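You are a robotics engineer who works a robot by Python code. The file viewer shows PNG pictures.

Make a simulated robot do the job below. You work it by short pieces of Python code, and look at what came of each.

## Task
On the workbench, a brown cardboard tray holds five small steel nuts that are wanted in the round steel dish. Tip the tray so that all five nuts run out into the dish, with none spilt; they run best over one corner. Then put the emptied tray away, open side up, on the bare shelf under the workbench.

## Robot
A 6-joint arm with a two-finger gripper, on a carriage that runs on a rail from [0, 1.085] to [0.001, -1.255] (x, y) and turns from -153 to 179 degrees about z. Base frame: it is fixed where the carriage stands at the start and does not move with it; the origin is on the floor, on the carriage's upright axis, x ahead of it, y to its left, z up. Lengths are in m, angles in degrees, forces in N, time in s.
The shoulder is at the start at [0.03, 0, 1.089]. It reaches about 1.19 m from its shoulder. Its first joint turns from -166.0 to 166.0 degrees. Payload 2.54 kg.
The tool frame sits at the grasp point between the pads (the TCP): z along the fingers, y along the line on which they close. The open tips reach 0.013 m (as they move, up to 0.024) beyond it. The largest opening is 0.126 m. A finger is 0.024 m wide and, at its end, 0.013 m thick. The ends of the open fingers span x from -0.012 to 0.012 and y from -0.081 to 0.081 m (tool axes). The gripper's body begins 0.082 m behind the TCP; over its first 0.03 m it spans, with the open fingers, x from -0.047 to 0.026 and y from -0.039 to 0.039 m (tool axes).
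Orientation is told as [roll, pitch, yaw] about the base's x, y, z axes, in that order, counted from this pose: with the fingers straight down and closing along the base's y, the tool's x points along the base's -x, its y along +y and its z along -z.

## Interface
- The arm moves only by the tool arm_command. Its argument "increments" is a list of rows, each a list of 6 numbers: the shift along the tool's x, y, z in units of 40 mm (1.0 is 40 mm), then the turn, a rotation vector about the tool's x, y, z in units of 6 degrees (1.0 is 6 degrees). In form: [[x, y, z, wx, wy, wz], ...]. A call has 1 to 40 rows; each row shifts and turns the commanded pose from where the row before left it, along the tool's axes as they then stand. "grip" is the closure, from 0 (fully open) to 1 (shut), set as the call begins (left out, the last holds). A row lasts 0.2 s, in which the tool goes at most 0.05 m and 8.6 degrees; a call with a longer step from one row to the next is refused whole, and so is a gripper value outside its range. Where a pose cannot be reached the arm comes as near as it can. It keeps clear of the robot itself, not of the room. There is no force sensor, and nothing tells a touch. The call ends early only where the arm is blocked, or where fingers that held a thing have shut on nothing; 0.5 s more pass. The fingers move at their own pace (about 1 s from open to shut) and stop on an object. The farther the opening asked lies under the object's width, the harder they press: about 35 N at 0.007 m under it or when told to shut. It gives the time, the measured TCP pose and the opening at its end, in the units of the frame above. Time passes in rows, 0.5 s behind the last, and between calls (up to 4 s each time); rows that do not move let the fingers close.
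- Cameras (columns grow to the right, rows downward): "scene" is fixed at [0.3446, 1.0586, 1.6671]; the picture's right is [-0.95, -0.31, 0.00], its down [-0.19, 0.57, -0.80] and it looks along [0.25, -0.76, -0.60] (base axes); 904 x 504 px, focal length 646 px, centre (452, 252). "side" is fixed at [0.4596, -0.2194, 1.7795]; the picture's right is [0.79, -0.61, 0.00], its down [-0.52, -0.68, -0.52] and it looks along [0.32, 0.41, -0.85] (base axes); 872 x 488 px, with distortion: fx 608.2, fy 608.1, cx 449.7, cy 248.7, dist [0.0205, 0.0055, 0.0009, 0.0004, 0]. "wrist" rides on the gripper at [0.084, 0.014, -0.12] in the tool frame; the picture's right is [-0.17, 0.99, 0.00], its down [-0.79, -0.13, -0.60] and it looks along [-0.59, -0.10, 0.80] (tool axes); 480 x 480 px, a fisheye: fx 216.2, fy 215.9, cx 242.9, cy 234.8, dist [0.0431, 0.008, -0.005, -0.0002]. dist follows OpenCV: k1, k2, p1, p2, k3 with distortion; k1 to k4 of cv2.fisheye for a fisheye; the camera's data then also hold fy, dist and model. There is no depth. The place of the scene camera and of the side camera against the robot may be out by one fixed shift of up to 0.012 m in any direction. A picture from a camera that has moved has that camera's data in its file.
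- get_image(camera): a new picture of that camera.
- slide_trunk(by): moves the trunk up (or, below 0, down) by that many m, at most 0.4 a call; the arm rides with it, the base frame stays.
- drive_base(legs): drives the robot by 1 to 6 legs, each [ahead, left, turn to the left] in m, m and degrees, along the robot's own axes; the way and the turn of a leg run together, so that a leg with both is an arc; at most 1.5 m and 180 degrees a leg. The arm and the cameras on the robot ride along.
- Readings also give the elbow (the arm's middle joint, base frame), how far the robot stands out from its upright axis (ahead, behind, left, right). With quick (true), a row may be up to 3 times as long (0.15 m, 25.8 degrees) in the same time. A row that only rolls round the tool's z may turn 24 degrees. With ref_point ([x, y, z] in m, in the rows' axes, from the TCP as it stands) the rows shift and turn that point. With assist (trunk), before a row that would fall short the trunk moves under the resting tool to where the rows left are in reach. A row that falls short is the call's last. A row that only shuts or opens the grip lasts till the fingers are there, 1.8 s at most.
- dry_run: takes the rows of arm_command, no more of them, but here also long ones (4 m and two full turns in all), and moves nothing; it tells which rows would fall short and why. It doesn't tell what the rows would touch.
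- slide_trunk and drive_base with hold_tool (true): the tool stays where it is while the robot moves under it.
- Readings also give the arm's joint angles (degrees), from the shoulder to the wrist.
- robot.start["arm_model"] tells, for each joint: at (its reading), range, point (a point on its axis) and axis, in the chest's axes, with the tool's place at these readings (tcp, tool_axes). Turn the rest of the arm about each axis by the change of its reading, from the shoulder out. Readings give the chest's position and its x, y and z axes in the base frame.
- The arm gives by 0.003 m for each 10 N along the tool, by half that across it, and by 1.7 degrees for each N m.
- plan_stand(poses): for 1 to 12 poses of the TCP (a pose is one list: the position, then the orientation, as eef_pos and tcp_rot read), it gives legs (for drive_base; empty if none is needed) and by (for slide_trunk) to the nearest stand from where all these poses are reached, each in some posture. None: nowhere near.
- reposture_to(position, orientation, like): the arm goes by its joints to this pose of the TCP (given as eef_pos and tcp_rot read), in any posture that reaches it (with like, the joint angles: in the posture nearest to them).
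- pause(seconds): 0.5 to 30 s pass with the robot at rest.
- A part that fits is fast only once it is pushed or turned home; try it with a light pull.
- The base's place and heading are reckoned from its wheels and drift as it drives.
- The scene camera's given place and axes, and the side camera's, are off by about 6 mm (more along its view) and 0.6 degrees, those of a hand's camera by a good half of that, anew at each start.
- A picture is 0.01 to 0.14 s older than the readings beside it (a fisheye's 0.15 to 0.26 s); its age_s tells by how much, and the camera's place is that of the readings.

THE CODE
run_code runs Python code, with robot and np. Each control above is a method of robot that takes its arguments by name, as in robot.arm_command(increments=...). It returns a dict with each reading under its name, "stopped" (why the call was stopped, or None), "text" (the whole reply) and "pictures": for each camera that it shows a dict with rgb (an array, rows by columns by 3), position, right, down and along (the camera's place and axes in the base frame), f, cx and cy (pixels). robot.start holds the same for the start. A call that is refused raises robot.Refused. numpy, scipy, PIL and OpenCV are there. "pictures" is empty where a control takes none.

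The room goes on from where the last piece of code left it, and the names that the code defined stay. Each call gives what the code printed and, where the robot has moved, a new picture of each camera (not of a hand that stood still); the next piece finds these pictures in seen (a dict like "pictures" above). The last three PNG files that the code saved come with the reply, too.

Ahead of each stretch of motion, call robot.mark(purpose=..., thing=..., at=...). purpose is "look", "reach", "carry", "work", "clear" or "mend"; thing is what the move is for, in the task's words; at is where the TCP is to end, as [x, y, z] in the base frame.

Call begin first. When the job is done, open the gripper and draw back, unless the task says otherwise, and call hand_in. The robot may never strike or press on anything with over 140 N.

Request:
begin()

```text
The code runs in /workdir/runs/start0.
t: 0.0
eef_pos: [0.4583, -0.0812, 1.2987]
tcp_rot: [0.0, 0.0, 0.0]
width: 0.1248
joint angles: [10.7, -9.8, 0.0, 89.4, 0.0, 90.0, -10.7]
elbow: [-0.0427, 0.0158, 1.5295]
trunk travel left (down, up): [-0.309, 0.181]
robot x, y, heading: [0.0022, -0.001, 0.1]
stands out: [0.506, 0.237, 1.315, 1.485]
chest position: [0.0002, 0.0002, 1.089]
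chest axes: [[1.0, 0.0, 0.0], [0.0, 1.0, 0.0], [0.0, 0.0, 1.0]]
at 0 s; pictures: scene, wrist, side
```

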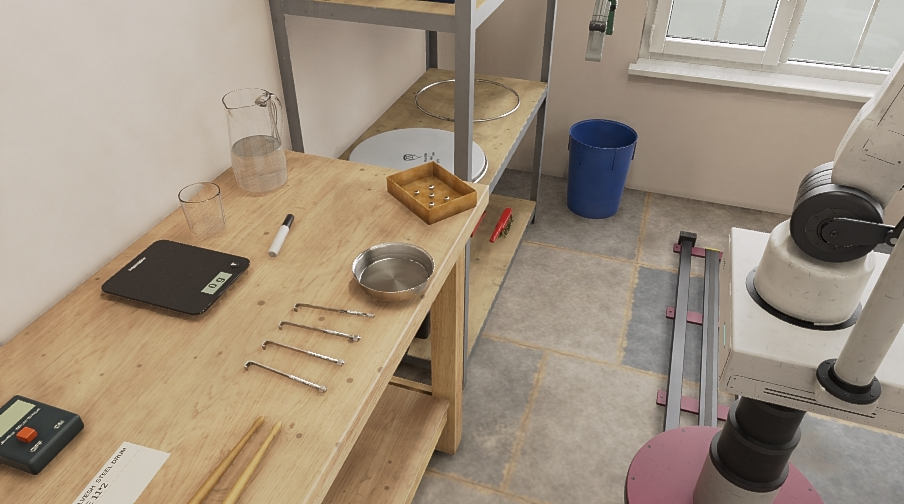

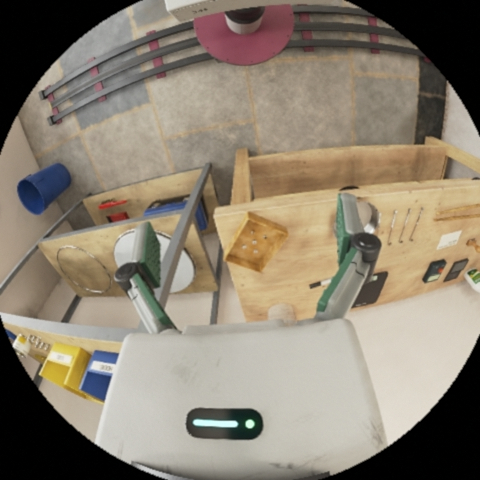

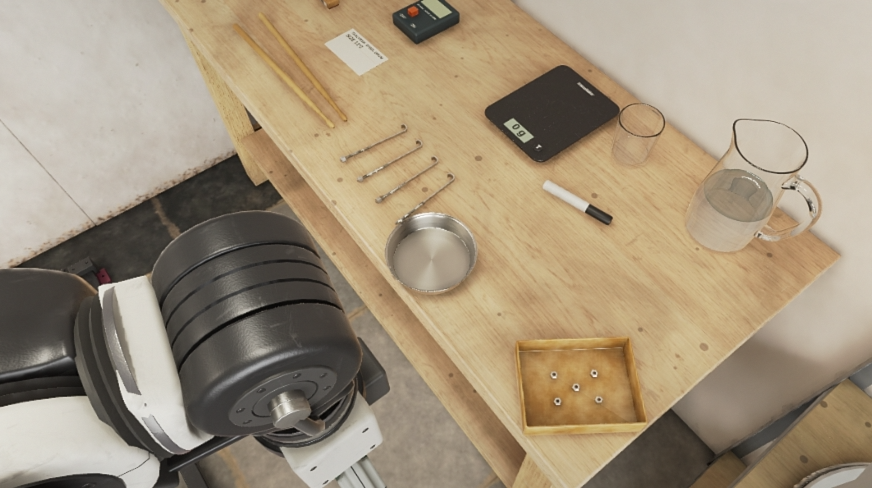

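```python
import numpy as np, cv2, json
from PIL import Image
s=robot.start
for k,v in s.items():
    if k not in('pictures',): print(k, v)
for c,p in s['pictures'].items():
    print(c,{k:(v if k!='rgb' else v.shape) for k,v in p.items()})
def crop(p,box,sc,name):
    im=Image.fromarray(p['rgb']).crop(box); im=im.resize((im.width*sc,im.height*sc),Image.BICUBIC); im.save(name)
P0=s['pictures']
crop(P0['scene'],(330,140,510,320),6,'a.png')
crop(P0['side'],(490,310,680,460),6,'b.png')
crop(P0['wrist'],(190,120,480,330),4,'c.png')
```

```text
stopped None
text t: 0.0
eef_pos: [0.4583, -0.0812, 1.2987]
tcp_rot: [0.0, 0.0, 0.0]
width: 0.1248
joint angles: [10.7, -9.8, 0.0, 89.4, 0.0, 90.0, -10.7]
elbow: [-0.0427, 0.0158, 1.5295]
trunk travel left (down, up): [-0.309, 0.181]
robot x, y, heading: [0.0022, -0.001, 0.1]
stands out: [0.506, 0.237, 1.315, 1.485]
chest position: [0.0002, 0.0002, 1.089]
chest axes: [[1.0, 0.0, 0.0], [0.0, 1.0, 0.0], [0.0, 0.0, 1.0]]
t 0.0
eef_pos [0.4583, -0.0812, 1.2987]
tcp_rot [0.0, 0.0, 0.0]
width 0.1248
joint angles [10.7, -9.8, 0.0, 89.4, 0.0, 90.0, -10.7]
elbow [-0.0427, 0.0158, 1.5295]
trunk travel left (down, up) [-0.309, 0.181]
robot x, y, heading [0.0022, -0.001, 0.1]
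stands out [0.506, 0.237, 1.315, 1.485]
chest position [0.0002, 0.0002, 1.089]
chest axes [[1.0, 0.0, 0.0], [0.0, 1.0, 0.0], [0.0, 0.0, 1.0]]
arm_model {'at': [10.73, -9.77, 0.0, 89.38, 0.0, 90.0, -10.73], 'range': [[-164.0, 164.0], [-52.0, 84.0], [0.0, 0.0], [28.0, 167.0], [-164.0, 164.0], [-115.0, 115.0], [-172.0, 172.0]], 'point': [[0.03, 0.0, -0.178], [0.03, 0.0, 0.0], [0.0076, 0.0042, 0.1322], [-0.0446, 0.0141, 0.4407], [0.361, -0.0628, 0.4452], [0.4592, -0.0814, 0.4452], [0.4592, -0.0814, 0.3802]], 'axis': [[0.0, 0.0, -1.0], [0.0, 0.0, 0.0], [0.0, 0.0, 0.0], [0.0, 0.0, 0.0], [0.9825, -0.1863, 0.0], [0.1863, 0.9825, -0.0001], [0.0, -0.0001, -1.0]], 'slides': [False, False, False, False, False, False, False], 'tcp': [0.4593, -0.0814, 0.2095], 'tool_axes': [[-1.0, 0.0, 0.0], [0.0, 1.0, -0.0001], [0.0, -0.0001, -1.0]]}
scene {'position': array([0.3446, 1.0586, 1.6671]), 'right': array([-0.9499, -0.3126,  0.    ]), 'down': array([-0.1868,  0.5676, -0.8018]), 'along': array([ 0.2507, -0.7616, -0.5976]), 'f': 645.5, 'cx': 452.0, 'cy': 252.0, 'age_s': 0.119, 'rgb': (504, 904, 3)}
wrist {'position': array([ 0.3755, -0.0675,  1.4175]), 'right': array([1.662e-01, 9.861e-01, 8.000e-04]), 'down': array([ 0.7913, -0.1339,  0.5966]), 'along': array([ 0.5885, -0.0985, -0.8025]), 'f': 216.2, 'cx': 242.9, 'cy': 234.8, 'fy': 215.9, 'dist': array([ 0.0431,  0.008 , -0.005 , -0.0002]), 'model': 'fisheye', 'age_s': 0.191, 'rgb': (480, 480, 3)}
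side {'position': array([ 0.4596, -0.2194,  1.7795]), 'right': array([ 0.7908, -0.6121,  0.    ]), 'down': array([-0.5228, -0.6754, -0.5201]), 'along': array([ 0.3184,  0.4113, -0.8541]), 'f': 608.2, 'cx': 449.7, 'cy': 248.7, 'fy': 608.1, 'dist': array([0.0205, 0.0055, 0.0009, 0.0004, 0.    ]), 'model': 'radial', 'age_s': 0.097, 'rgb': (488, 872, 3)}
at 0 s; pictures: a.png, b.png, c.png
```

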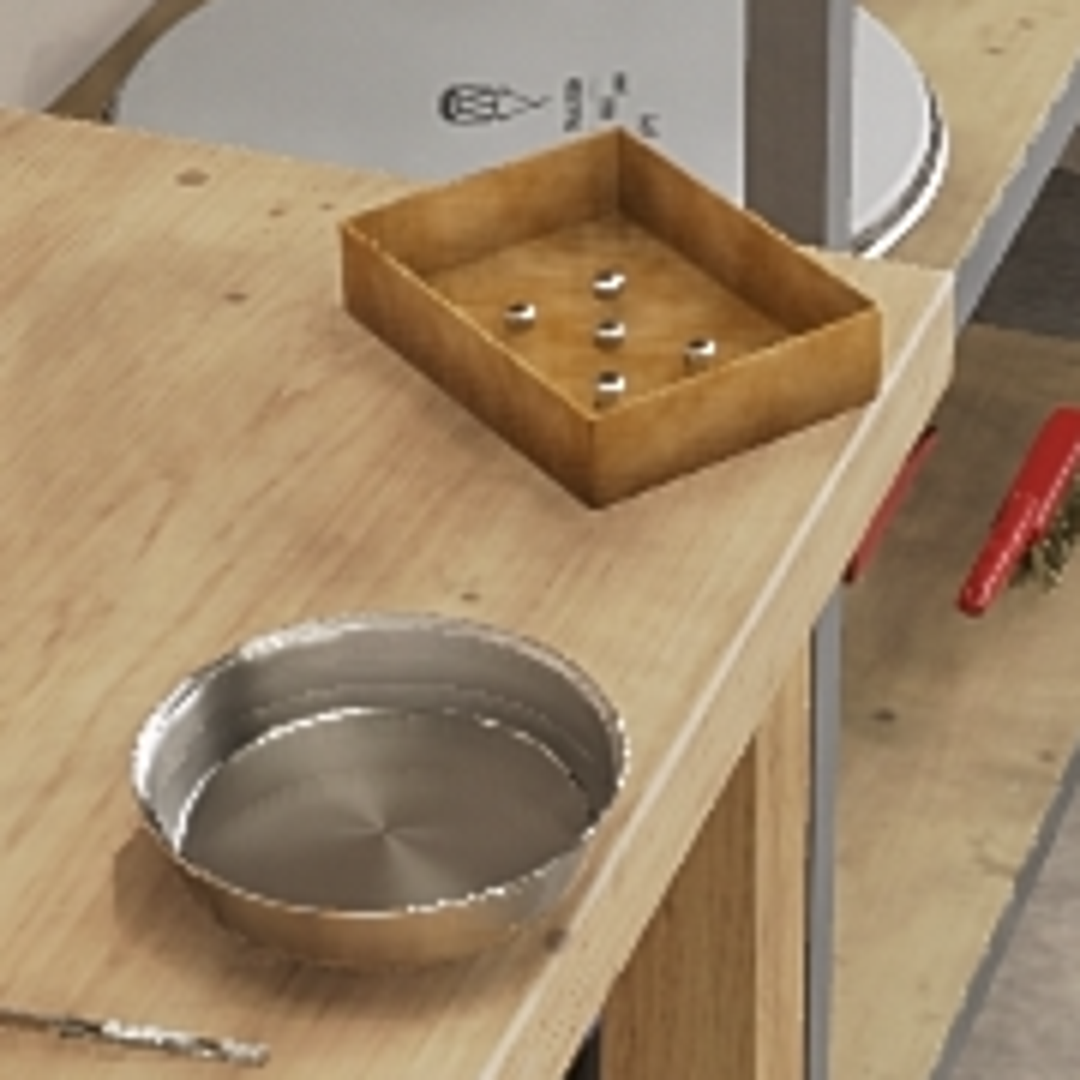

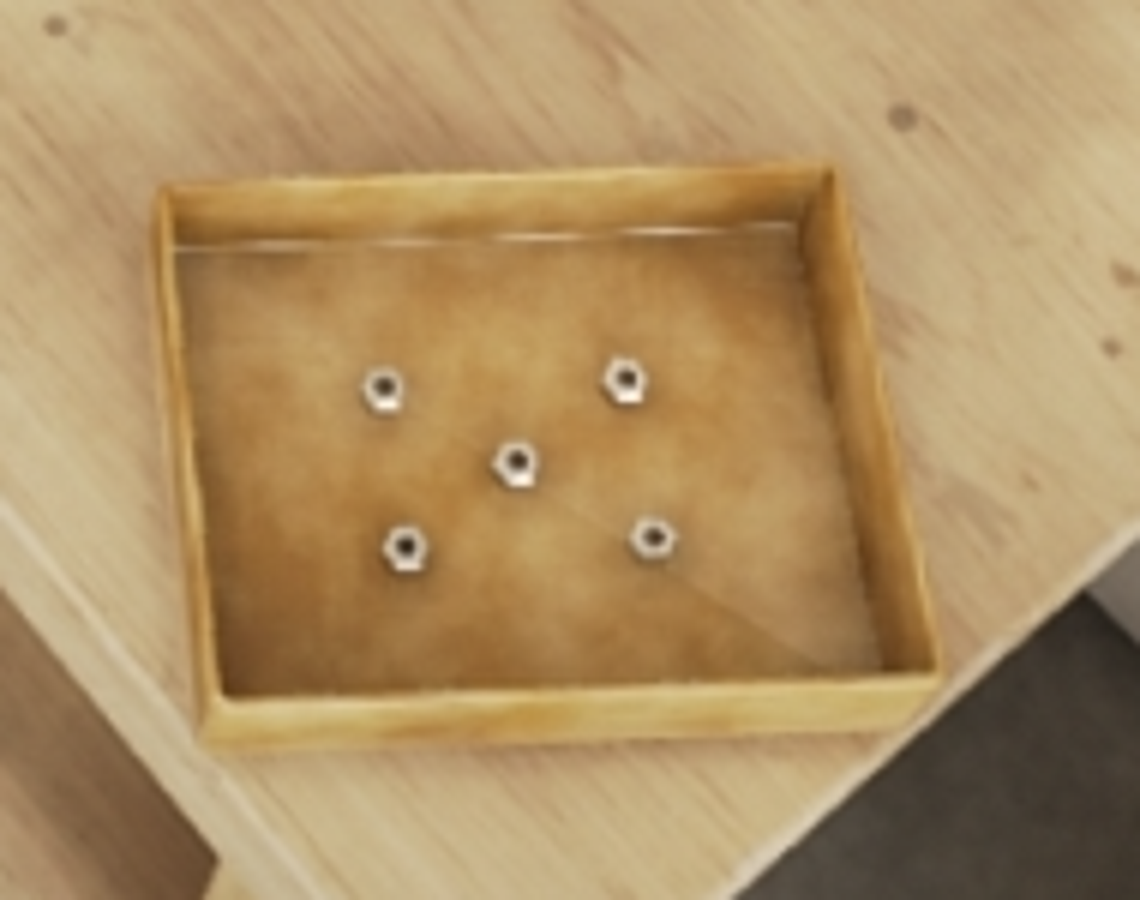

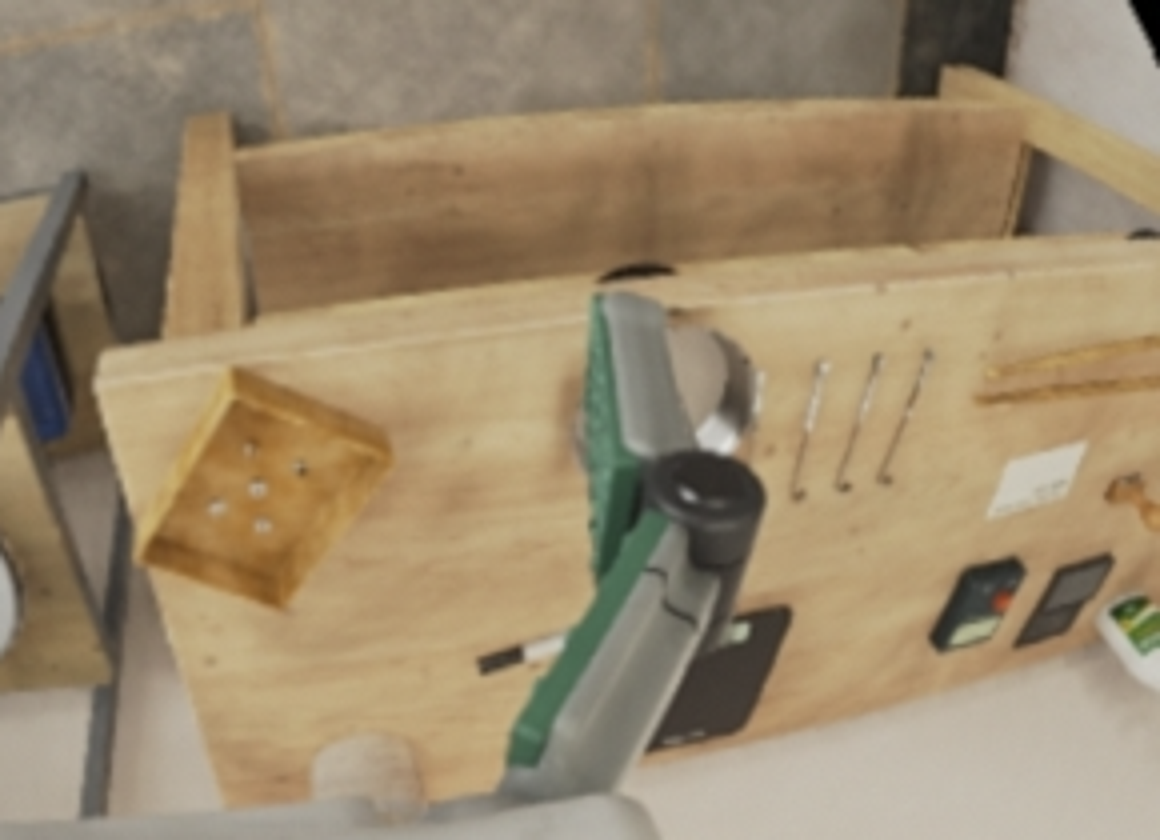

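```python
from scipy.spatial.transform import Rotation as Rot
from scipy.optimize import least_squares
np.set_printoptions(precision=4,suppress=True,linewidth=150)
def Kof(p): return np.array([[p['f'],0,p['cx']],[0,p.get('fy',p['f']),p['cy']],[0,0,1.]])
def Rof(p): return np.array([p['right'],p['down'],p['along']]).T
def ray(p,uv):
    uv=np.array(uv,float).reshape(1,1,2)
    m=p.get('model')
    if m=='fisheye':
        x=(uv[0,0,0]-p['cx'])/p['f']; y=(uv[0,0,1]-p['cy'])/p['fy']; rd=np.hypot(x,y); th=rd; k=p['dist']
        for i in range(30): th=rd/(1+k[0]*th**2+k[1]*th**4+k[2]*th**6+k[3]*th**8)
        d=np.array([np.sin(th)*x/rd,np.sin(th)*y/rd,np.cos(th)])
    else:
        n=cv2.undistortPoints(uv,Kof(p),np.array(p['dist']) if m else None)[0,0]; d=np.array([n[0],n[1],1])
    d=Rof(p)@d; return np.array(p['position']),d/np.linalg.norm(d)
def proj(p,X):
    X=np.atleast_2d(X); c=(X-p['position'])@Rof(p)
    m=p.get('model')
    if m=='fisheye':
        r=np.hypot(c[:,0],c[:,1]); th=np.arctan2(r,c[:,2]); k=p['dist']; td=th*(1+k[0]*th**2+k[1]*th**4+k[2]*th**6+k[3]*th**8)
        return np.c_[p['f']*td*c[:,0]/r+p['cx'],p['fy']*td*c[:,1]/r+p['cy']]
    return cv2.projectPoints(c.reshape(-1,1,3),np.zeros(3),np.zeros(3),Kof(p),np.array(p['dist']) if m else None)[0].reshape(-1,2)
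def tri(obs):
    A=np.zeros((3,3));b=np.zeros(3);rs=[ray(p,uv) for p,uv in obs]
    for o,d in rs:
        M=np.eye(3)-np.outer(d,d);A+=M;b+=M@o
    X=np.linalg.solve(A,b); return X,[float(np.linalg.norm(np.cross(X-o,d)).round(4)) for o,d in rs]
def onz(p,uv,z):
    o,d=ray(p,uv); return o+d*(z-o[2])/d[2]
def onx(p,uv,x):
    o,d=ray(p,uv); return o+d*(x-o[0])/d[0]
def un(uv,o,sc): return (o[0]+(uv[0]+.5)/sc-.5,o[1]+(uv[1]+.5)/sc-.5)
sc,sd,wr=P0['scene'],P0['side'],P0['wrist']
S=lambda *uv:(sc,un(uv,(330,140),6)); D=lambda *uv:(sd,un(uv,(490,310),6)); W=lambda *uv:(wr,un(uv,(190,120),4))
obs={'A':[S(343,224),D(835,165),W(284,608)],'B':[S(620,128),D(940,678),W(137,560)],'C':[S(878,304),D(215,700),W(234,398)],'D':[S(595,418),D(163,188),W(392,460)]}
T={}
for k,o in obs.items():
    T[k]=tri(o[:2])[0]; print(k,tri(o[:2]),tri(o))
for a,b in ['AB','BC','CD','DA']: print(a,b,np.linalg.norm(T[a]-T[b]),T[b]-T[a])
for o in [[S(519,314),D(626,380)],[S(609,283),D(654,538)],[S(609,331),D(517,462)],[S(699,351),D(406,547)],[S(609,385),D(384,388)]]: print(tri(o))
print('bench corner',tri([S(950,272),W(98,385)]))
crop(sd,(370,195,500,310),8,'a.png')
crop(sc,(300,230,520,504),4,'b.png')
crop(sd,(150,0,600,488),2,'c.png')
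```

```text
A (array([ 0.885 , -0.0988,  0.9358]), [0.005, 0.005]) (array([ 0.8845, -0.0971,  0.9361]), [0.005, 0.0055, 0.0022])
B (array([ 0.8112, -0.2012,  0.9356]), [0.0051, 0.0051]) (array([ 0.8112, -0.2004,  0.9362]), [0.0054, 0.0048, 0.001])
C (array([ 0.6768, -0.1037,  0.9363]), [0.0044, 0.0044]) (array([ 0.6774, -0.1039,  0.9371]), [0.0052, 0.0036, 0.0017])
D (array([ 0.7495, -0.0018,  0.9357]), [0.005, 0.005]) (array([ 0.7496, -0.0022,  0.9354]), [0.0049, 0.0051, 0.0004])
A B 0.12615925955678797 [-0.0738 -0.1023 -0.0002]
B C 0.16607793670243393 [-0.1345  0.0975  0.0007]
C D 0.12517337075763663 [ 0.0728  0.1018 -0.0007]
D A 0.16664221653539843 [ 0.1355 -0.097   0.0001]
(array([ 0.817 , -0.1029,  0.9066]), [0.0049, 0.0049])
(array([ 0.7934, -0.1354,  0.9063]), [0.0057, 0.0057])
(array([ 0.7808, -0.1016,  0.9068]), [0.0051, 0.0051])
(array([ 0.745 , -0.1003,  0.9056]), [0.0052, 0.0052])
(array([ 0.7685, -0.0676,  0.9057]), [0.0049, 0.0049])
bench corner (array([ 0.6738, -0.2   ,  0.8967]), [0.0035, 0.0035])
at 0 s; pictures: a.png, b.png, c.png
```

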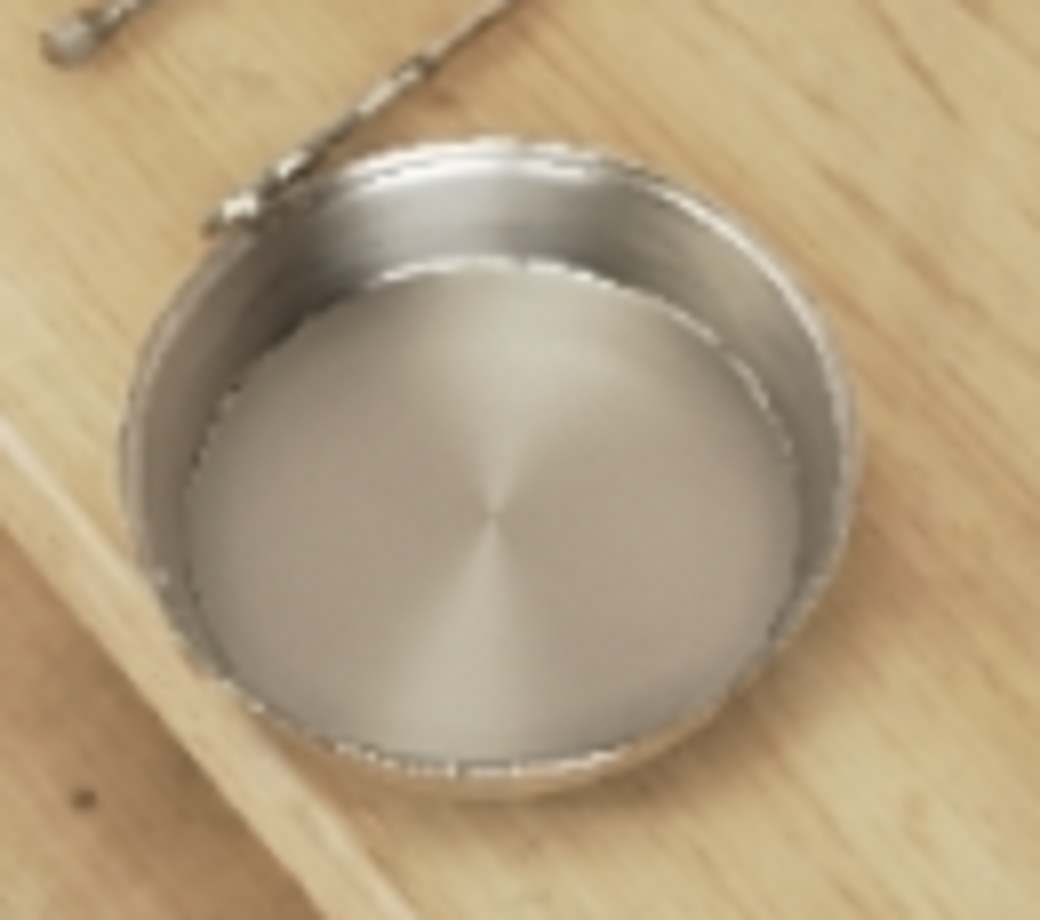

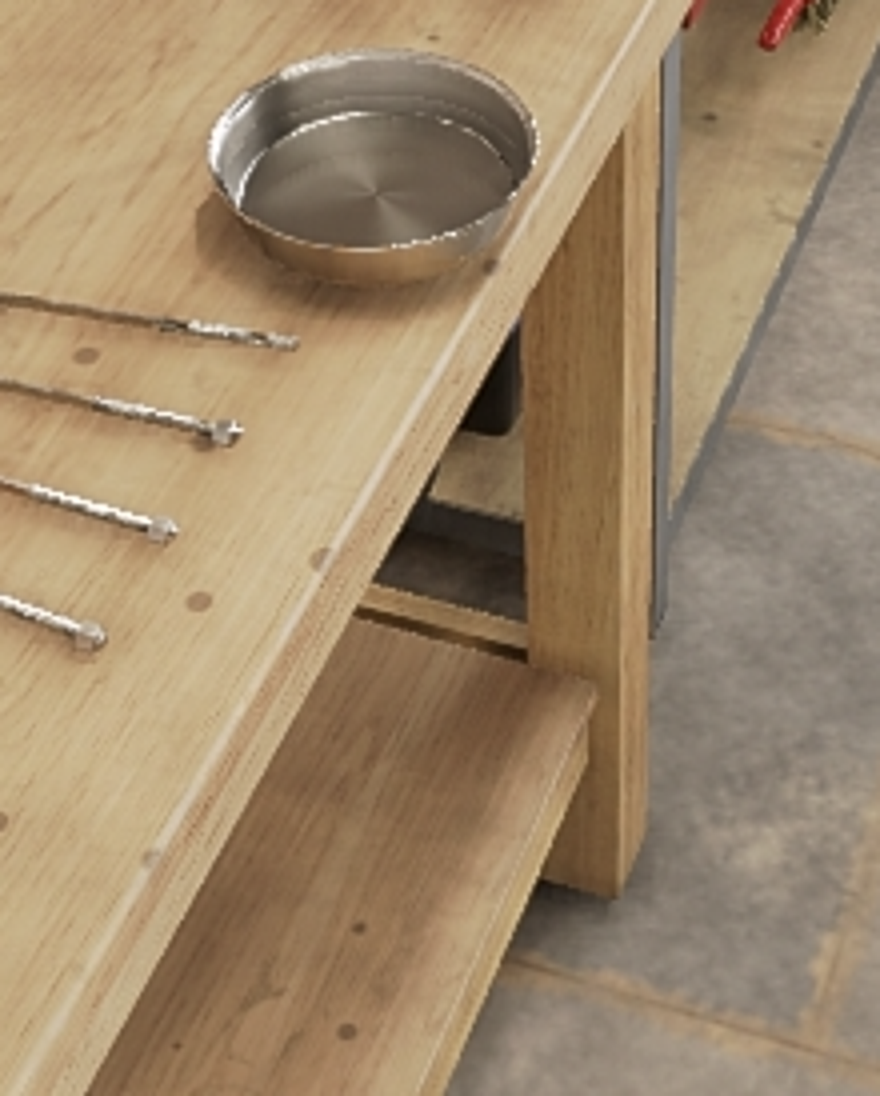

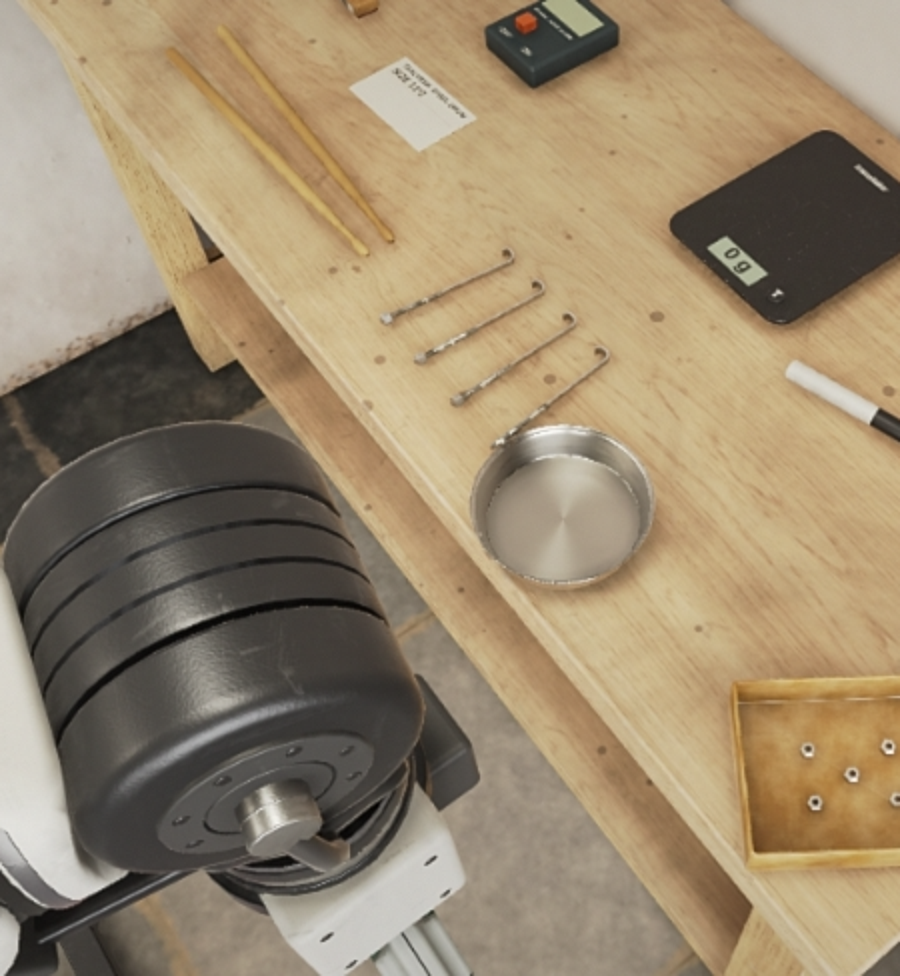

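```python
D2=lambda *uv:(sd,un(uv,(370,195),8)); S2=lambda *uv:(sc,un(uv,(300,230),4)); D3=lambda *uv:(sd,un(uv,(150,0),2))
print('dish centre',tri([S(384,836),D2(494,517)]))
print('knots',tri([S(190,178),D(903,117)]),tri([S2(86,356),D3(549,379)]),tri([S2(199,601),D3(379,359)]),tri([S2(321,559),D3(420,467)]))
print('shelf corner -y',tri([S2(597,686),W(237,152)]))
print('shelf corner +y',tri([D3(184,281),W(1022,104)]))
print('shelf knots',tri([S2(359,928),D3(461,589)]),tri([S2(347,1031),D3(461,589)]),tri([S2(347,1031),D3(367,508)]))
print('leg foot -y', onz(*S2(620,898),0), onz(*S2(648,825),0), onz(*W(187,117),0), onz(*W(229,113),0))
print('leg foot +y', onz(*D3(213,371),0), onz(*W(942,68),0))
# rim
def fitrim(pts):
    def res(q):
        r=[]
        for p,uv in pts:
            X=onz(p,uv,q[2]); r.append(np.hypot(X[0]-q[0],X[1]-q[1])-q[3])
        return r
    o=least_squares(res,[.75,.19,.935,.075]); return o.x,np.round(o.fun,4)
rim=[S(133,770),S(628,760),S(385,614),S(380,917),S(190,680),S(560,660),S(200,878),S(560,862),D2(122,470),D2(860,450),D2(490,138),D2(480,778),D2(240,235),D2(750,222),D2(750,680),D2(230,695)]
print(fitrim(rim))
for z in (.25,.3,.35,.4):
    print(z,[onz(*o,z)[:2] for o in (S2(597,686),S2(420,1090),W(237,152),W(640,105),W(1022,104),D3(184,281),D3(415,640),D3(700,955))])
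crop(sc,(400,170,520,470),4,'a.png'); crop(wr,(200,130,340,240),8,'b.png'); crop(wr,(320,120,480,240),7,'c.png')
```

```text
dish centre (array([0.7447, 0.2025, 0.9067]), [0.0034, 0.0034])
knots (array([ 0.928 , -0.0967,  0.9383]), [0.0141, 0.0141]) (array([0.8275, 0.333 , 0.896 ]), [0.002, 0.002]) (array([0.7186, 0.4468, 0.8955]), [0.0018, 0.0018]) (array([0.7026, 0.3629, 0.8372]), [0.0023, 0.0023])
shelf corner -y (array([ 0.7272, -0.0913,  0.2341]), [0.0055, 0.0055])
shelf corner +y (array([0.7582, 1.3901, 0.133 ]), [0.0106, 0.0106])
shelf knots (array([0.7097, 0.3611, 0.5734]), [0.0051, 0.0051]) (array([0.715 , 0.385 , 0.5215]), [0.0106, 0.0106]) (array([0.6674, 0.464 , 0.6554]), [0.0053, 0.0053])
leg foot -y [ 0.7146 -0.0908  0.    ] [ 0.7146 -0.1616  0.    ] [ 0.7166 -0.167   0.    ] [ 0.7214 -0.0983  0.    ]
leg foot +y [0.7306 1.2846 0.    ] [0.7208 1.2944 0.    ]
(array([0.7445, 0.2025, 0.936 , 0.0753]), array([-0.0033,  0.0042,  0.0001,  0.0008, -0.0037,  0.0006, -0.0017,  0.0034, -0.0033,  0.002 ,  0.0033, -0.0024, -0.0013,  0.0046, -0.0006,
       -0.0027]))
0.25 [array([ 0.7286, -0.08  ]), array([0.7316, 0.2493]), array([ 0.7169, -0.0908]), array([0.7113, 0.4916]), array([0.7166, 1.2658]), array([0.7443, 1.2675]), array([0.6891, 0.4919]), array([ 0.7331, -0.0613])]
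0.3 [array([ 0.7151, -0.0398]), array([0.7179, 0.2779]), array([ 0.7023, -0.0898]), array([0.6969, 0.4677]), array([0.702 , 1.2087]), array([0.735 , 1.2189]), array([0.6816, 0.4687]), array([ 0.7241, -0.0665])]
0.35 [array([0.7015, 0.0004]), array([0.7043, 0.3064]), array([ 0.6876, -0.0888]), array([0.6825, 0.4437]), array([0.6874, 1.1516]), array([0.7257, 1.1703]), array([0.6741, 0.4454]), array([ 0.7152, -0.0717])]
0.4 [array([0.688 , 0.0406]), array([0.6906, 0.335 ]), array([ 0.673 , -0.0878]), array([0.6681, 0.4198]), array([0.6728, 1.0945]), array([0.7163, 1.1217]), array([0.6666, 0.4222]), array([ 0.7063, -0.0768])]
at 0 s; pictures: a.png, b.png, c.png
```

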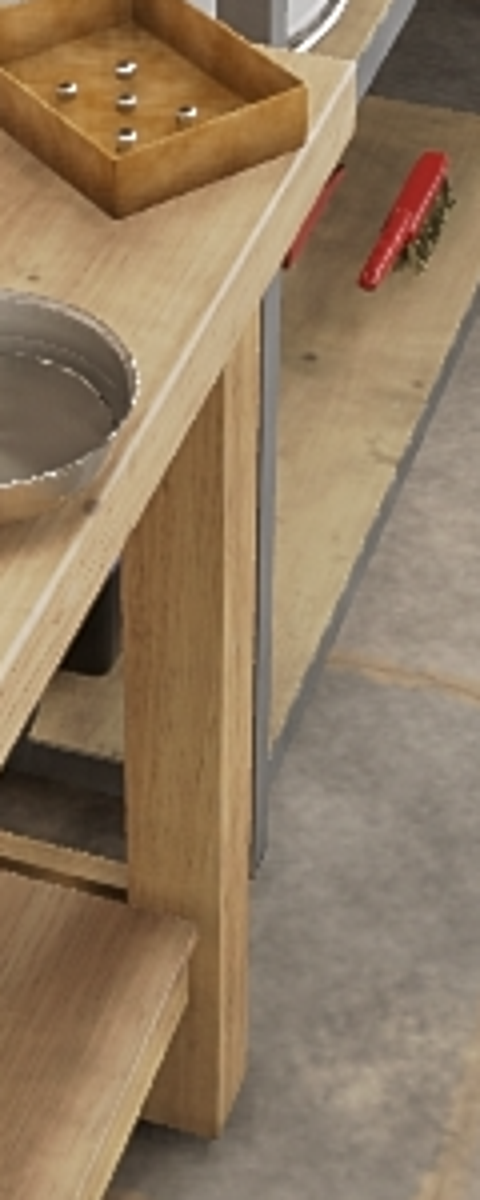

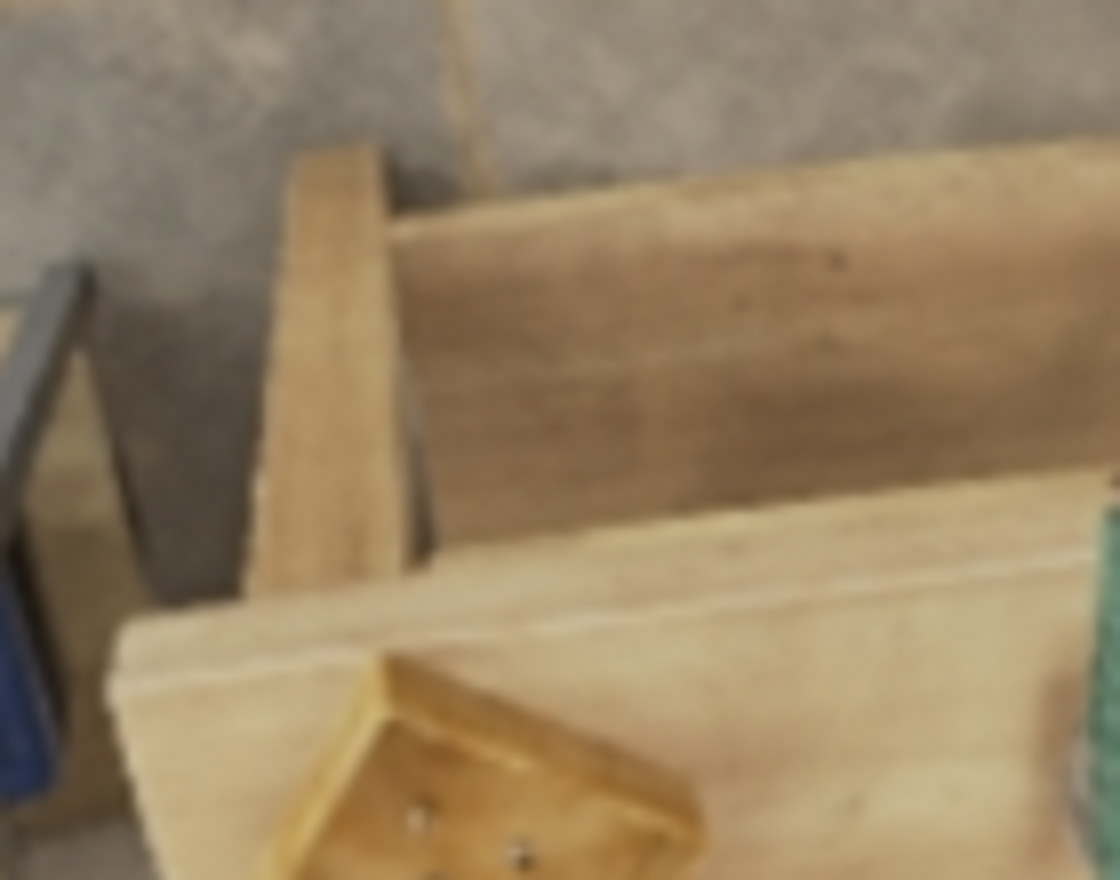

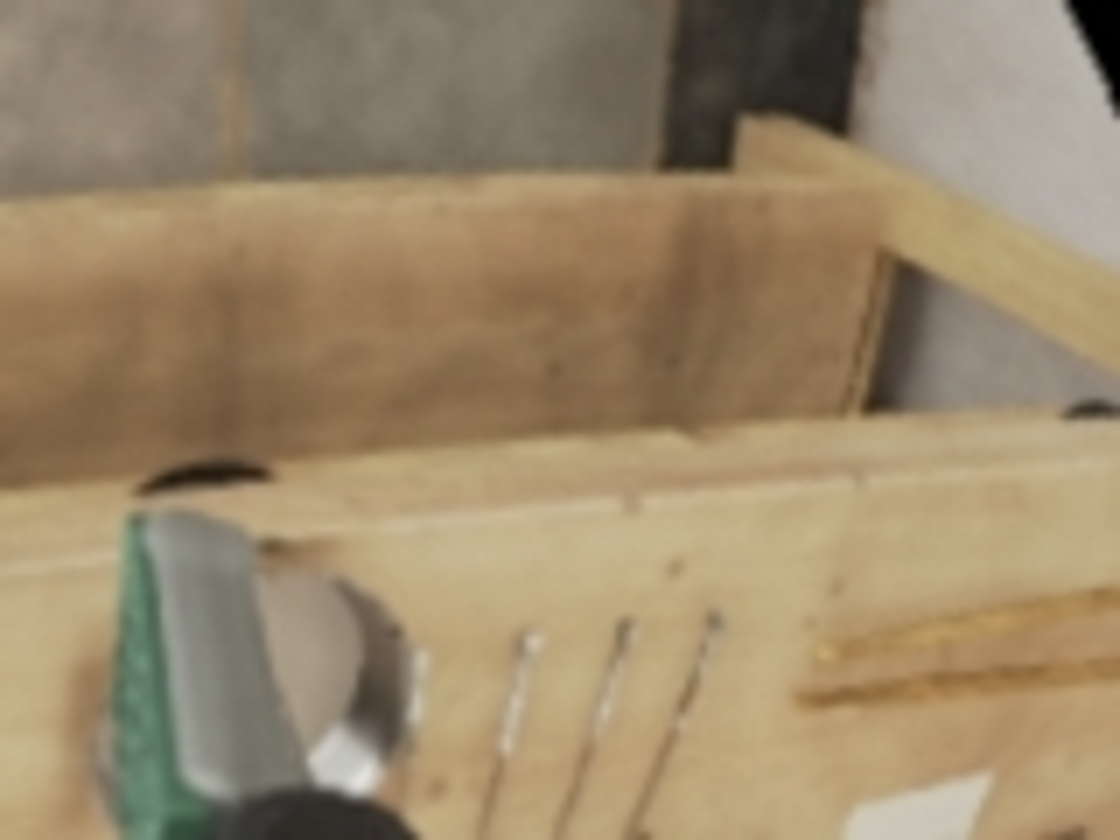

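```python
R0=np.diag([-1.,1,-1])
def rpy2R(r): return Rot.from_euler('xyz',r,degrees=True).as_matrix()@R0
def R2rpy(R): return Rot.from_matrix(R@R0.T).as_euler('xyz',degrees=True)
def Rz(a): return Rot.from_euler('z',a,degrees=True).as_matrix()
def Rv(ax,a): return Rot.from_rotvec(np.array(ax,float)/np.linalg.norm(ax)*np.radians(a)).as_matrix()
def rows_from(p,R,poses):
    rows=[]
    for q,Q in poses:
        rows.append(list(R.T@(q-p)/.04)+list(np.degrees(Rot.from_matrix(R.T@Q).as_rotvec())/6)); p,R=q,Q
    return [[float(x) for x in r] for r in rows]
def cur(r): return np.array(r['eef_pos']),rpy2R(r['tcp_rot'])
L1,L2,L3=.4472,.5128,.2357
def ik(p,R,sh=(.03,0,1.089),sign=1):
    w=p-R[:,2]*L3-np.array(sh); yaw=np.degrees(np.arctan2(w[1],w[0])); r=np.hypot(w[0],w[1]); d=np.hypot(r,w[2])
    a=np.arctan2(r,w[2])-np.arccos((L1**2+d*d-L2**2)/(2*L1*d)); e=np.array([L1*np.sin(a),L1*np.cos(a)])
    f=np.degrees(np.arctan2(r-e[0],w[2]-e[1]))
    F=Rz(yaw)@Rv([0,1,0],f+.5-90)
    M=F.T@R@R0.T@Rv([0,1,0],90)
    j=Rot.from_matrix(M).as_euler('XYX',degrees=True)
    if sign<0: j=np.array([(j[0]+360)%360-180,-j[1],(j[2]+360)%360-180])
    E=np.array(sh)+Rz(yaw)@np.array([e[0],0,e[1]])
    return np.array([-yaw,np.degrees(a),f-.12,*j]),E,w+np.array(sh)
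print(ik(*cur(s)))
lam=40
yaw0=-35.8
Rg_t=Rv([0,1,0],-lam)@R0    # tool in tray frame (u,v,n)
g_t=np.array([0,-.0625,0.])   # TCP in tray frame (origin at rim centre)
lip_t=np.array([.083,.063,0])
tc=np.array([.7806,-.101,.936])
pg,Rg=tc+Rz(yaw0)@g_t,Rz(yaw0)@Rg_t
print('grasp',pg,R2rpy(Rg),ik(pg,Rg))
def trayR(th,head,phi=45):
    d=np.array([np.cos(np.radians(phi)),np.sin(np.radians(phi)),0]); Q=Rv(np.cross([0,0,1],d),th)
    z=Q@Rg_t[:,2]; return Rz(head-np.degrees(np.arctan2(z[1],z[0])))@Q
for head in (-36,-15,10,40):
  print('head',head)
  for th in (0,20,40,60,90,110,125,140):
    Q=trayR(th,head); lip=np.array([.745,.2,.93+.06*max(0,np.cos(np.radians(th)))])
    p=lip+Q@(g_t-lip_t); R=Q@Rg_t; j,E,w=ik(p,R)
    print(th,p.round(3),j.round(0),w.round(3),'n',Q[:,2].round(2))
print('rack post',onz(*S2(655,635),0),onz(wr,(219,235),0))
r=robot.dry_run(increments=rows_from(*cur(s),[(pg,Rg)])); print(r['text'])
crop(sd,(0,190,440,488),3,'a.png'); crop(sc,(540,0,904,504),2,'b.png')
```

```text
(array([ 10.7351,  -9.8949,  89.3378,   0.    ,  90.0422, -10.7351]), array([-0.0455,  0.0143,  1.5295]), array([ 0.4583, -0.0812,  1.5344]))
grasp [ 0.744  -0.1517  0.936 ] [ -0.  -40.  -35.8] (array([  6.0895,  30.5153, 134.1107, -64.5948,  20.6515,  86.7011]), array([ 0.2558, -0.0241,  1.4743]), array([ 0.6212, -0.0631,  1.1166]))
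head -36
0 [0.604 0.147 0.99 ] [-28.  17. 132. -58.  43. 106.] [0.482 0.236 1.171] n [0. 0. 1.]
20 [0.647 0.098 1.037] [-17.  15. 123. -34.  44.  46.] [0.555 0.165 1.243] n [0.28 0.19 0.94]
40 [0.738 0.083 1.071] [-14.  23. 116. -29.  48.  -6.] [0.647 0.149 1.278] n [0.2  0.61 0.77]
60 [0.785 0.131 1.088] [-19.  27. 115. -43.  49. -24.] [0.665 0.218 1.271] n [-0.12  0.86  0.5 ]
90 [0.773 0.212 1.077] [-30.  32. 123. -78.  57. -13.] [0.603 0.335 1.185] n [-0.4   0.92  0.  ]
110 [0.749 0.259 1.069] [-37.  38. 131. -94.  71.  -7.] [0.561 0.395 1.107] n [-0.42  0.84 -0.34]
125 [0.734 0.289 1.051] [ -40.   45.  136. -103.   83.   -6.] [0.543 0.427 1.035] n [-0.37  0.73 -0.57]
140 [0.723 0.315 1.025] [ -41.   53.  141. -111.   96.   -9.] [0.541 0.447 0.955] n [-0.28  0.58 -0.77]
head -15
0 [0.632 0.1   0.99 ] [-17.  14. 133. -63.  22.  87.] [0.486 0.139 1.171] n [0. 0. 1.]
20 [0.69  0.069 1.037] [-10.  16. 122. -22.  33.  12.] [0.58  0.099 1.243] n [0.2  0.28 0.94]
40 [0.78  0.089 1.071] [-10.  25. 115. -19.  40. -35.] [0.672 0.118 1.278] n [-0.03  0.64  0.77]
60 [0.807 0.15  1.088] [-17.  26. 115. -35.  35. -48.] [0.663 0.188 1.271] n [-0.42  0.76  0.5 ]
90 [0.767 0.221 1.077] [-27.  25. 127. -94.  37. -10.] [0.564 0.275 1.185] n [-0.7   0.72  0.  ]
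110 [0.728 0.256 1.069] [ -34.   29.  136. -116.   56.    4.] [0.504 0.316 1.107] n [-0.69  0.63 -0.34]
125 [0.702 0.279 1.051] [ -37.   36.  144. -124.   73.    7.] [0.475 0.34  1.035] n [-0.61  0.55 -0.57]
140 [0.684 0.299 1.025] [ -39.   45.  151. -129.   90.    6.] [0.466 0.358 0.955] n [-0.47  0.44 -0.77]
head 10
0 [0.685 0.062 0.99 ] [ -4.  17. 132.  28.   8. -33.] [0.536 0.036 1.171] n [0. 0. 1.]
20 [0.751 0.058 1.037] [ -4.  22. 120.   6.  30. -41.] [0.638 0.039 1.243] n [0.06 0.34 0.94]
40 [0.824 0.114 1.071] [ -8.  29. 113.   2.  38. -76.] [0.713 0.094 1.278] n [-0.3   0.57  0.77]
60 [0.822 0.181 1.088] [-13.  27. 115.  -5.  25. -96.] [0.676 0.155 1.271] n [-0.7   0.51  0.5 ]
90 [0.756 0.228 1.077] [ -20.   20.  129. -143.   15.   21.] [0.549 0.192 1.185] n [-0.94  0.35  0.  ]
110 [0.706 0.244 1.069] [ -24.   22.  141. -159.   43.   29.] [0.477 0.203 1.107] n [-0.9   0.28 -0.34]
125 [0.673 0.254 1.051] [ -27.   28.  151. -161.   66.   26.] [0.441 0.213 1.035] n [-0.78  0.24 -0.57]
140 [0.647 0.264 1.025] [ -30.   39.  160. -161.   89.   22.] [0.426 0.225 0.955] n [-0.61  0.2  -0.77]
head 40
0 [0.762 0.051 0.99 ] [  4.  28. 127.  55.  33. -86.] [ 0.646 -0.047  1.171] n [0. 0. 1.]
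20 [0.821 0.08  1.037] [ -1.  33. 116.  26.  44. -85.] [0.733 0.007 1.243] n [-0.12  0.32  0.94]
40 [0.856 0.165 1.071] [  -7.   36.  110.   21.   47. -116.] [0.77  0.093 1.278] n [-0.54  0.34  0.77]
60 [0.822 0.222 1.088] [ -11.   30.  114.   33.   35. -155.] [0.708 0.127 1.271] n [-0.86  0.09  0.5 ]
90 [0.74  0.23  1.077] [-10.  21. 129. 107.  28. 108.] [0.579 0.095 1.185] n [-0.99 -0.16  0.  ]
110 [0.689 0.218 1.069] [ -8.  21. 141. 137.  49.  68.] [0.511 0.069 1.107] n [-0.92 -0.2  -0.34]
125 [0.656 0.21  1.051] [ -8.  27. 151. 145.  70.  51.] [0.476 0.059 1.035] n [-0.8  -0.18 -0.57]
140 [0.628 0.207 1.025] [ -8.  38. 162. 150.  92.  37.] [0.456 0.062 0.955] n [-0.63 -0.13 -0.77]
rack post [ 0.7673 -0.3481  0.    ] [ 1.3843 -0.4352  0.    ]
every row is in reach
at 0 s; pictures: scene, wrist, side, a.png, b.png
```

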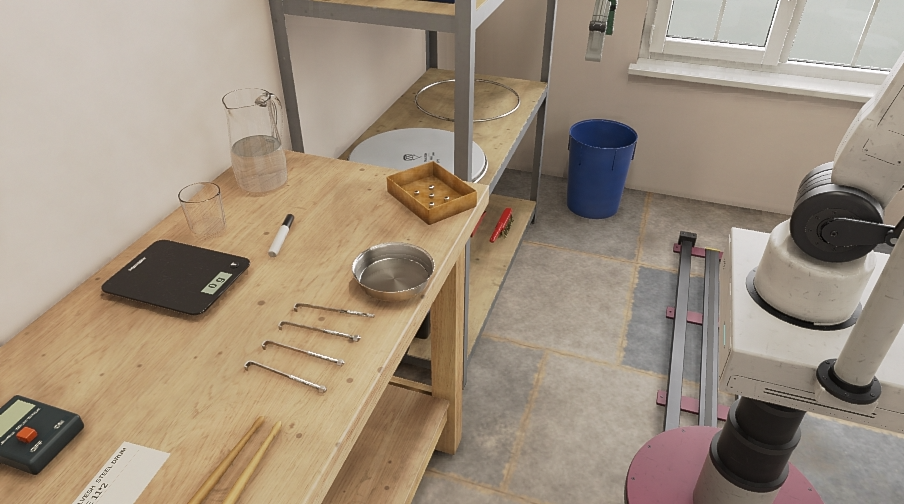

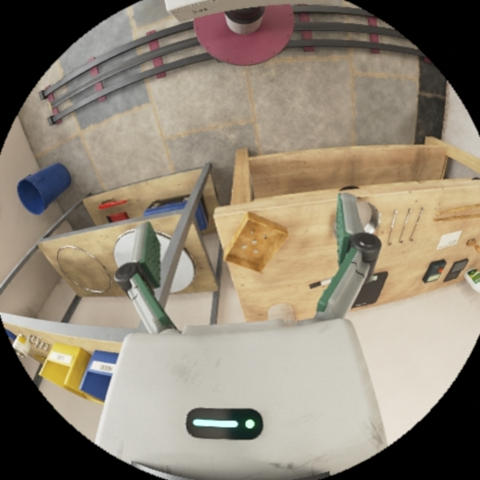

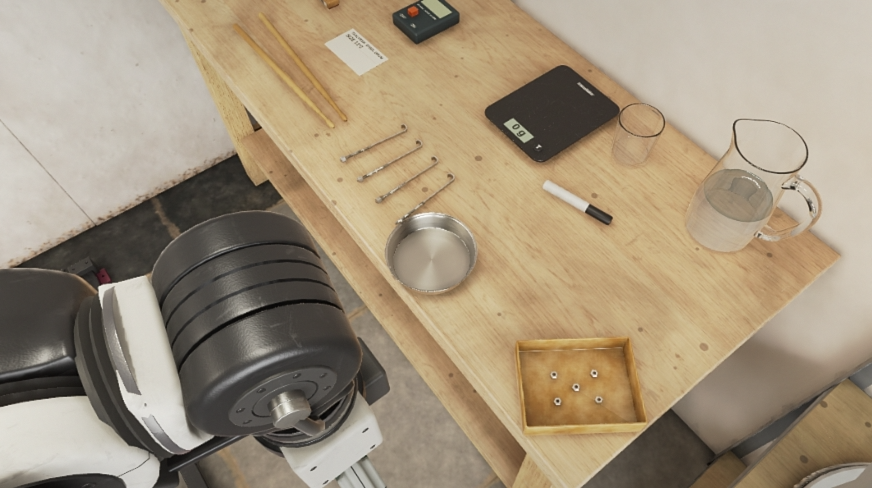

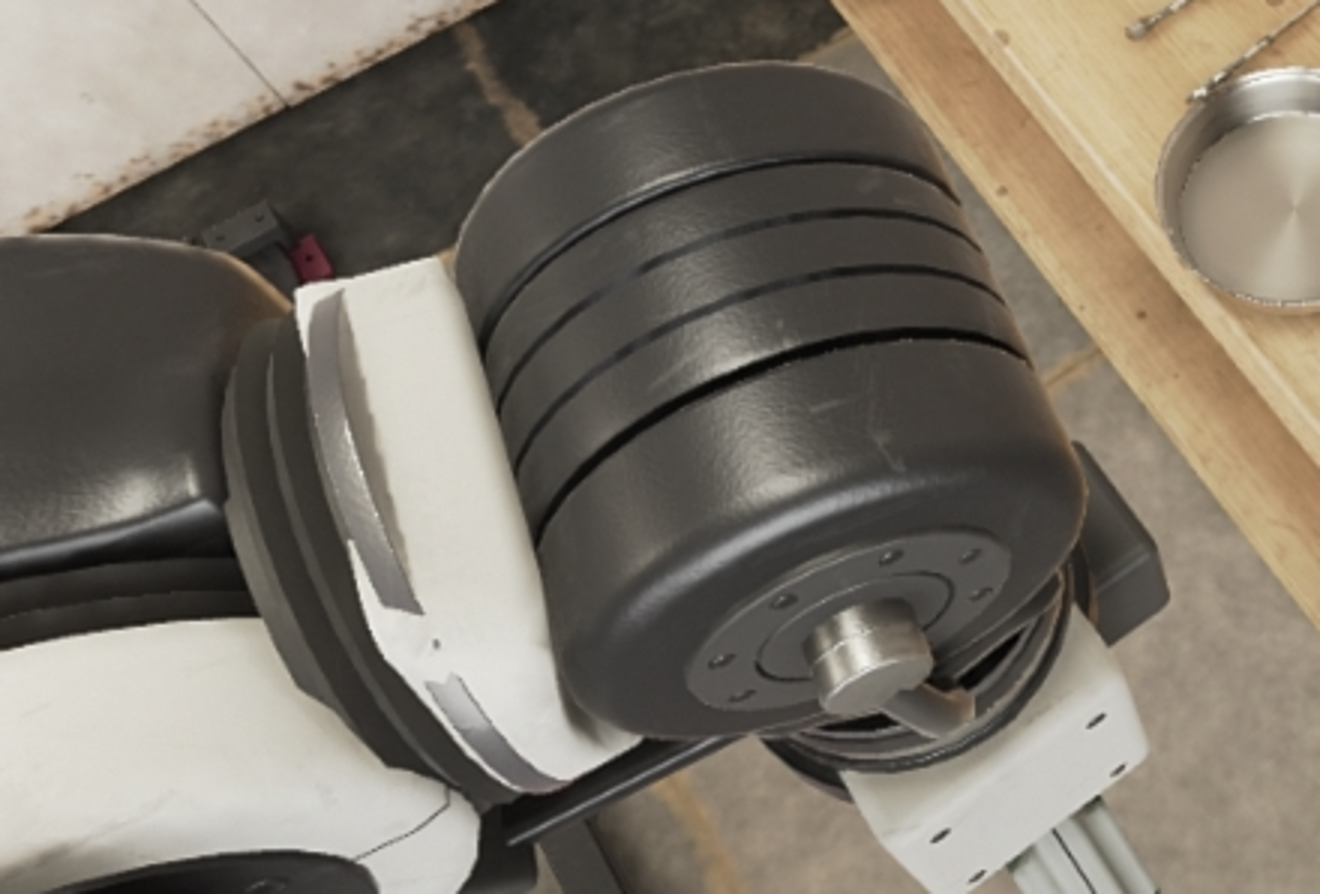

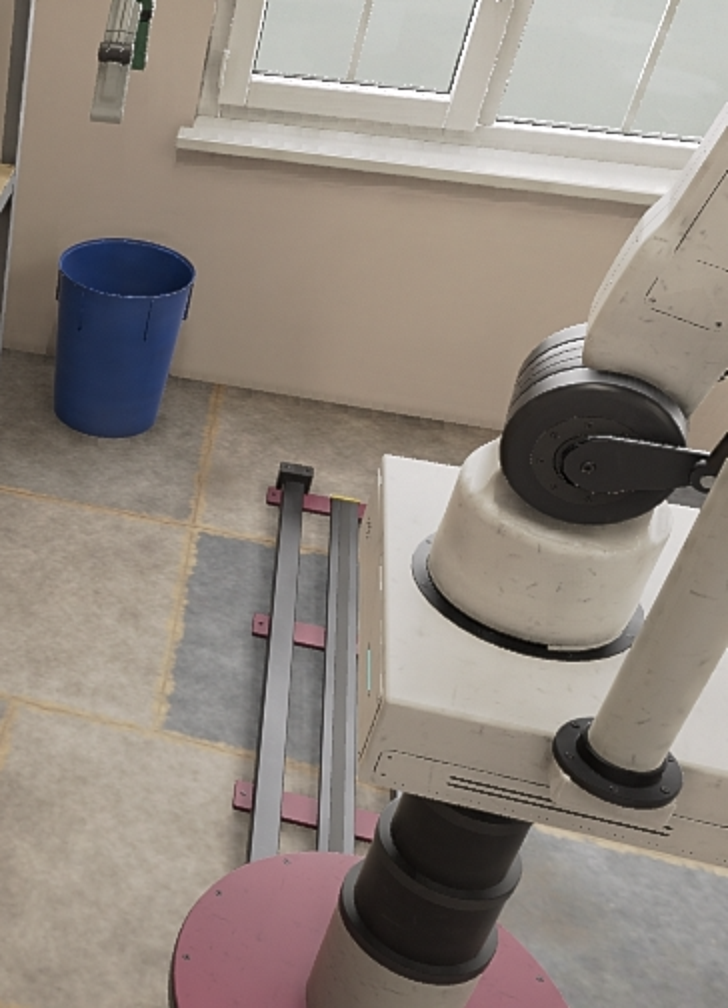

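```python
from scipy.spatial.transform import Slerp
def ease(n): 
    t=np.arange(1,n+1)/n; return t*t*(3-2*t)
def slerp(R1,R2,t): return R1@Rot.from_rotvec(Rot.from_matrix(R1.T@R2).as_rotvec()*t).as_matrix()
def line(p,R,q,Q,n): return [(p+(q-p)*t,slerp(R,Q,t)) for t in ease(n)]
p0,Rs=cur(s)
pre=pg-Rg[:,2]*.085
path=line(p0,Rs,pre,Rg,15)
for q,Q in path[::2]: print(ik(q,Q)[0].round(0))
rows=rows_from(p0,Rs,path)
print(robot.dry_run(increments=rows)['text'])
robot.mark(purpose='reach',thing='brown cardboard tray',at=[float(x) for x in pg])
r=robot.arm_command(increments=rows,grip=.7); print(r['text']); print(pre)
```

```text
[ 11. -10.  90.  -0.  89. -10.]
[10. -9. 93. -1. 82. -7.]
[ 9. -6. 99. -2. 70.  0.]
[  8.  -2. 107.  -7.  56.  10.]
[  6.   4. 115. -15.  41.  26.]
[  5.  11. 123. -30.  30.  47.]
[  4.  18. 128. -48.  26.  69.]
[  3.  20. 130. -56.  25.  79.]
every row is in reach
t: 3.5
eef_pos: [0.6989, -0.1204, 1.001]
tcp_rot: [0.2, -40.3, -35.9]
width: 0.0366
joint angles: [3.3, 24.0, 0.0, 140.1, -24.4, 56.9, 39.9]
elbow: [0.2111, -0.0102, 1.4977]
joints allow a turn about the tool's z of: [130.0, -210.0]
trunk travel left (down, up): [-0.309, 0.181]
robot x, y, heading: [0.0022, -0.001, 0.1]
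stands out: [0.737, 0.238, 1.315, 1.485]
chest position: [0.0003, 0.0002, 1.0891]
chest axes: [[1.0, 0.0, -0.0001], [0.0, 1.0, 0.0], [0.0001, 0.0, 1.0]]
[ 0.6997 -0.1197  1.0011]
at 4 s; pictures: scene, wrist, side
```

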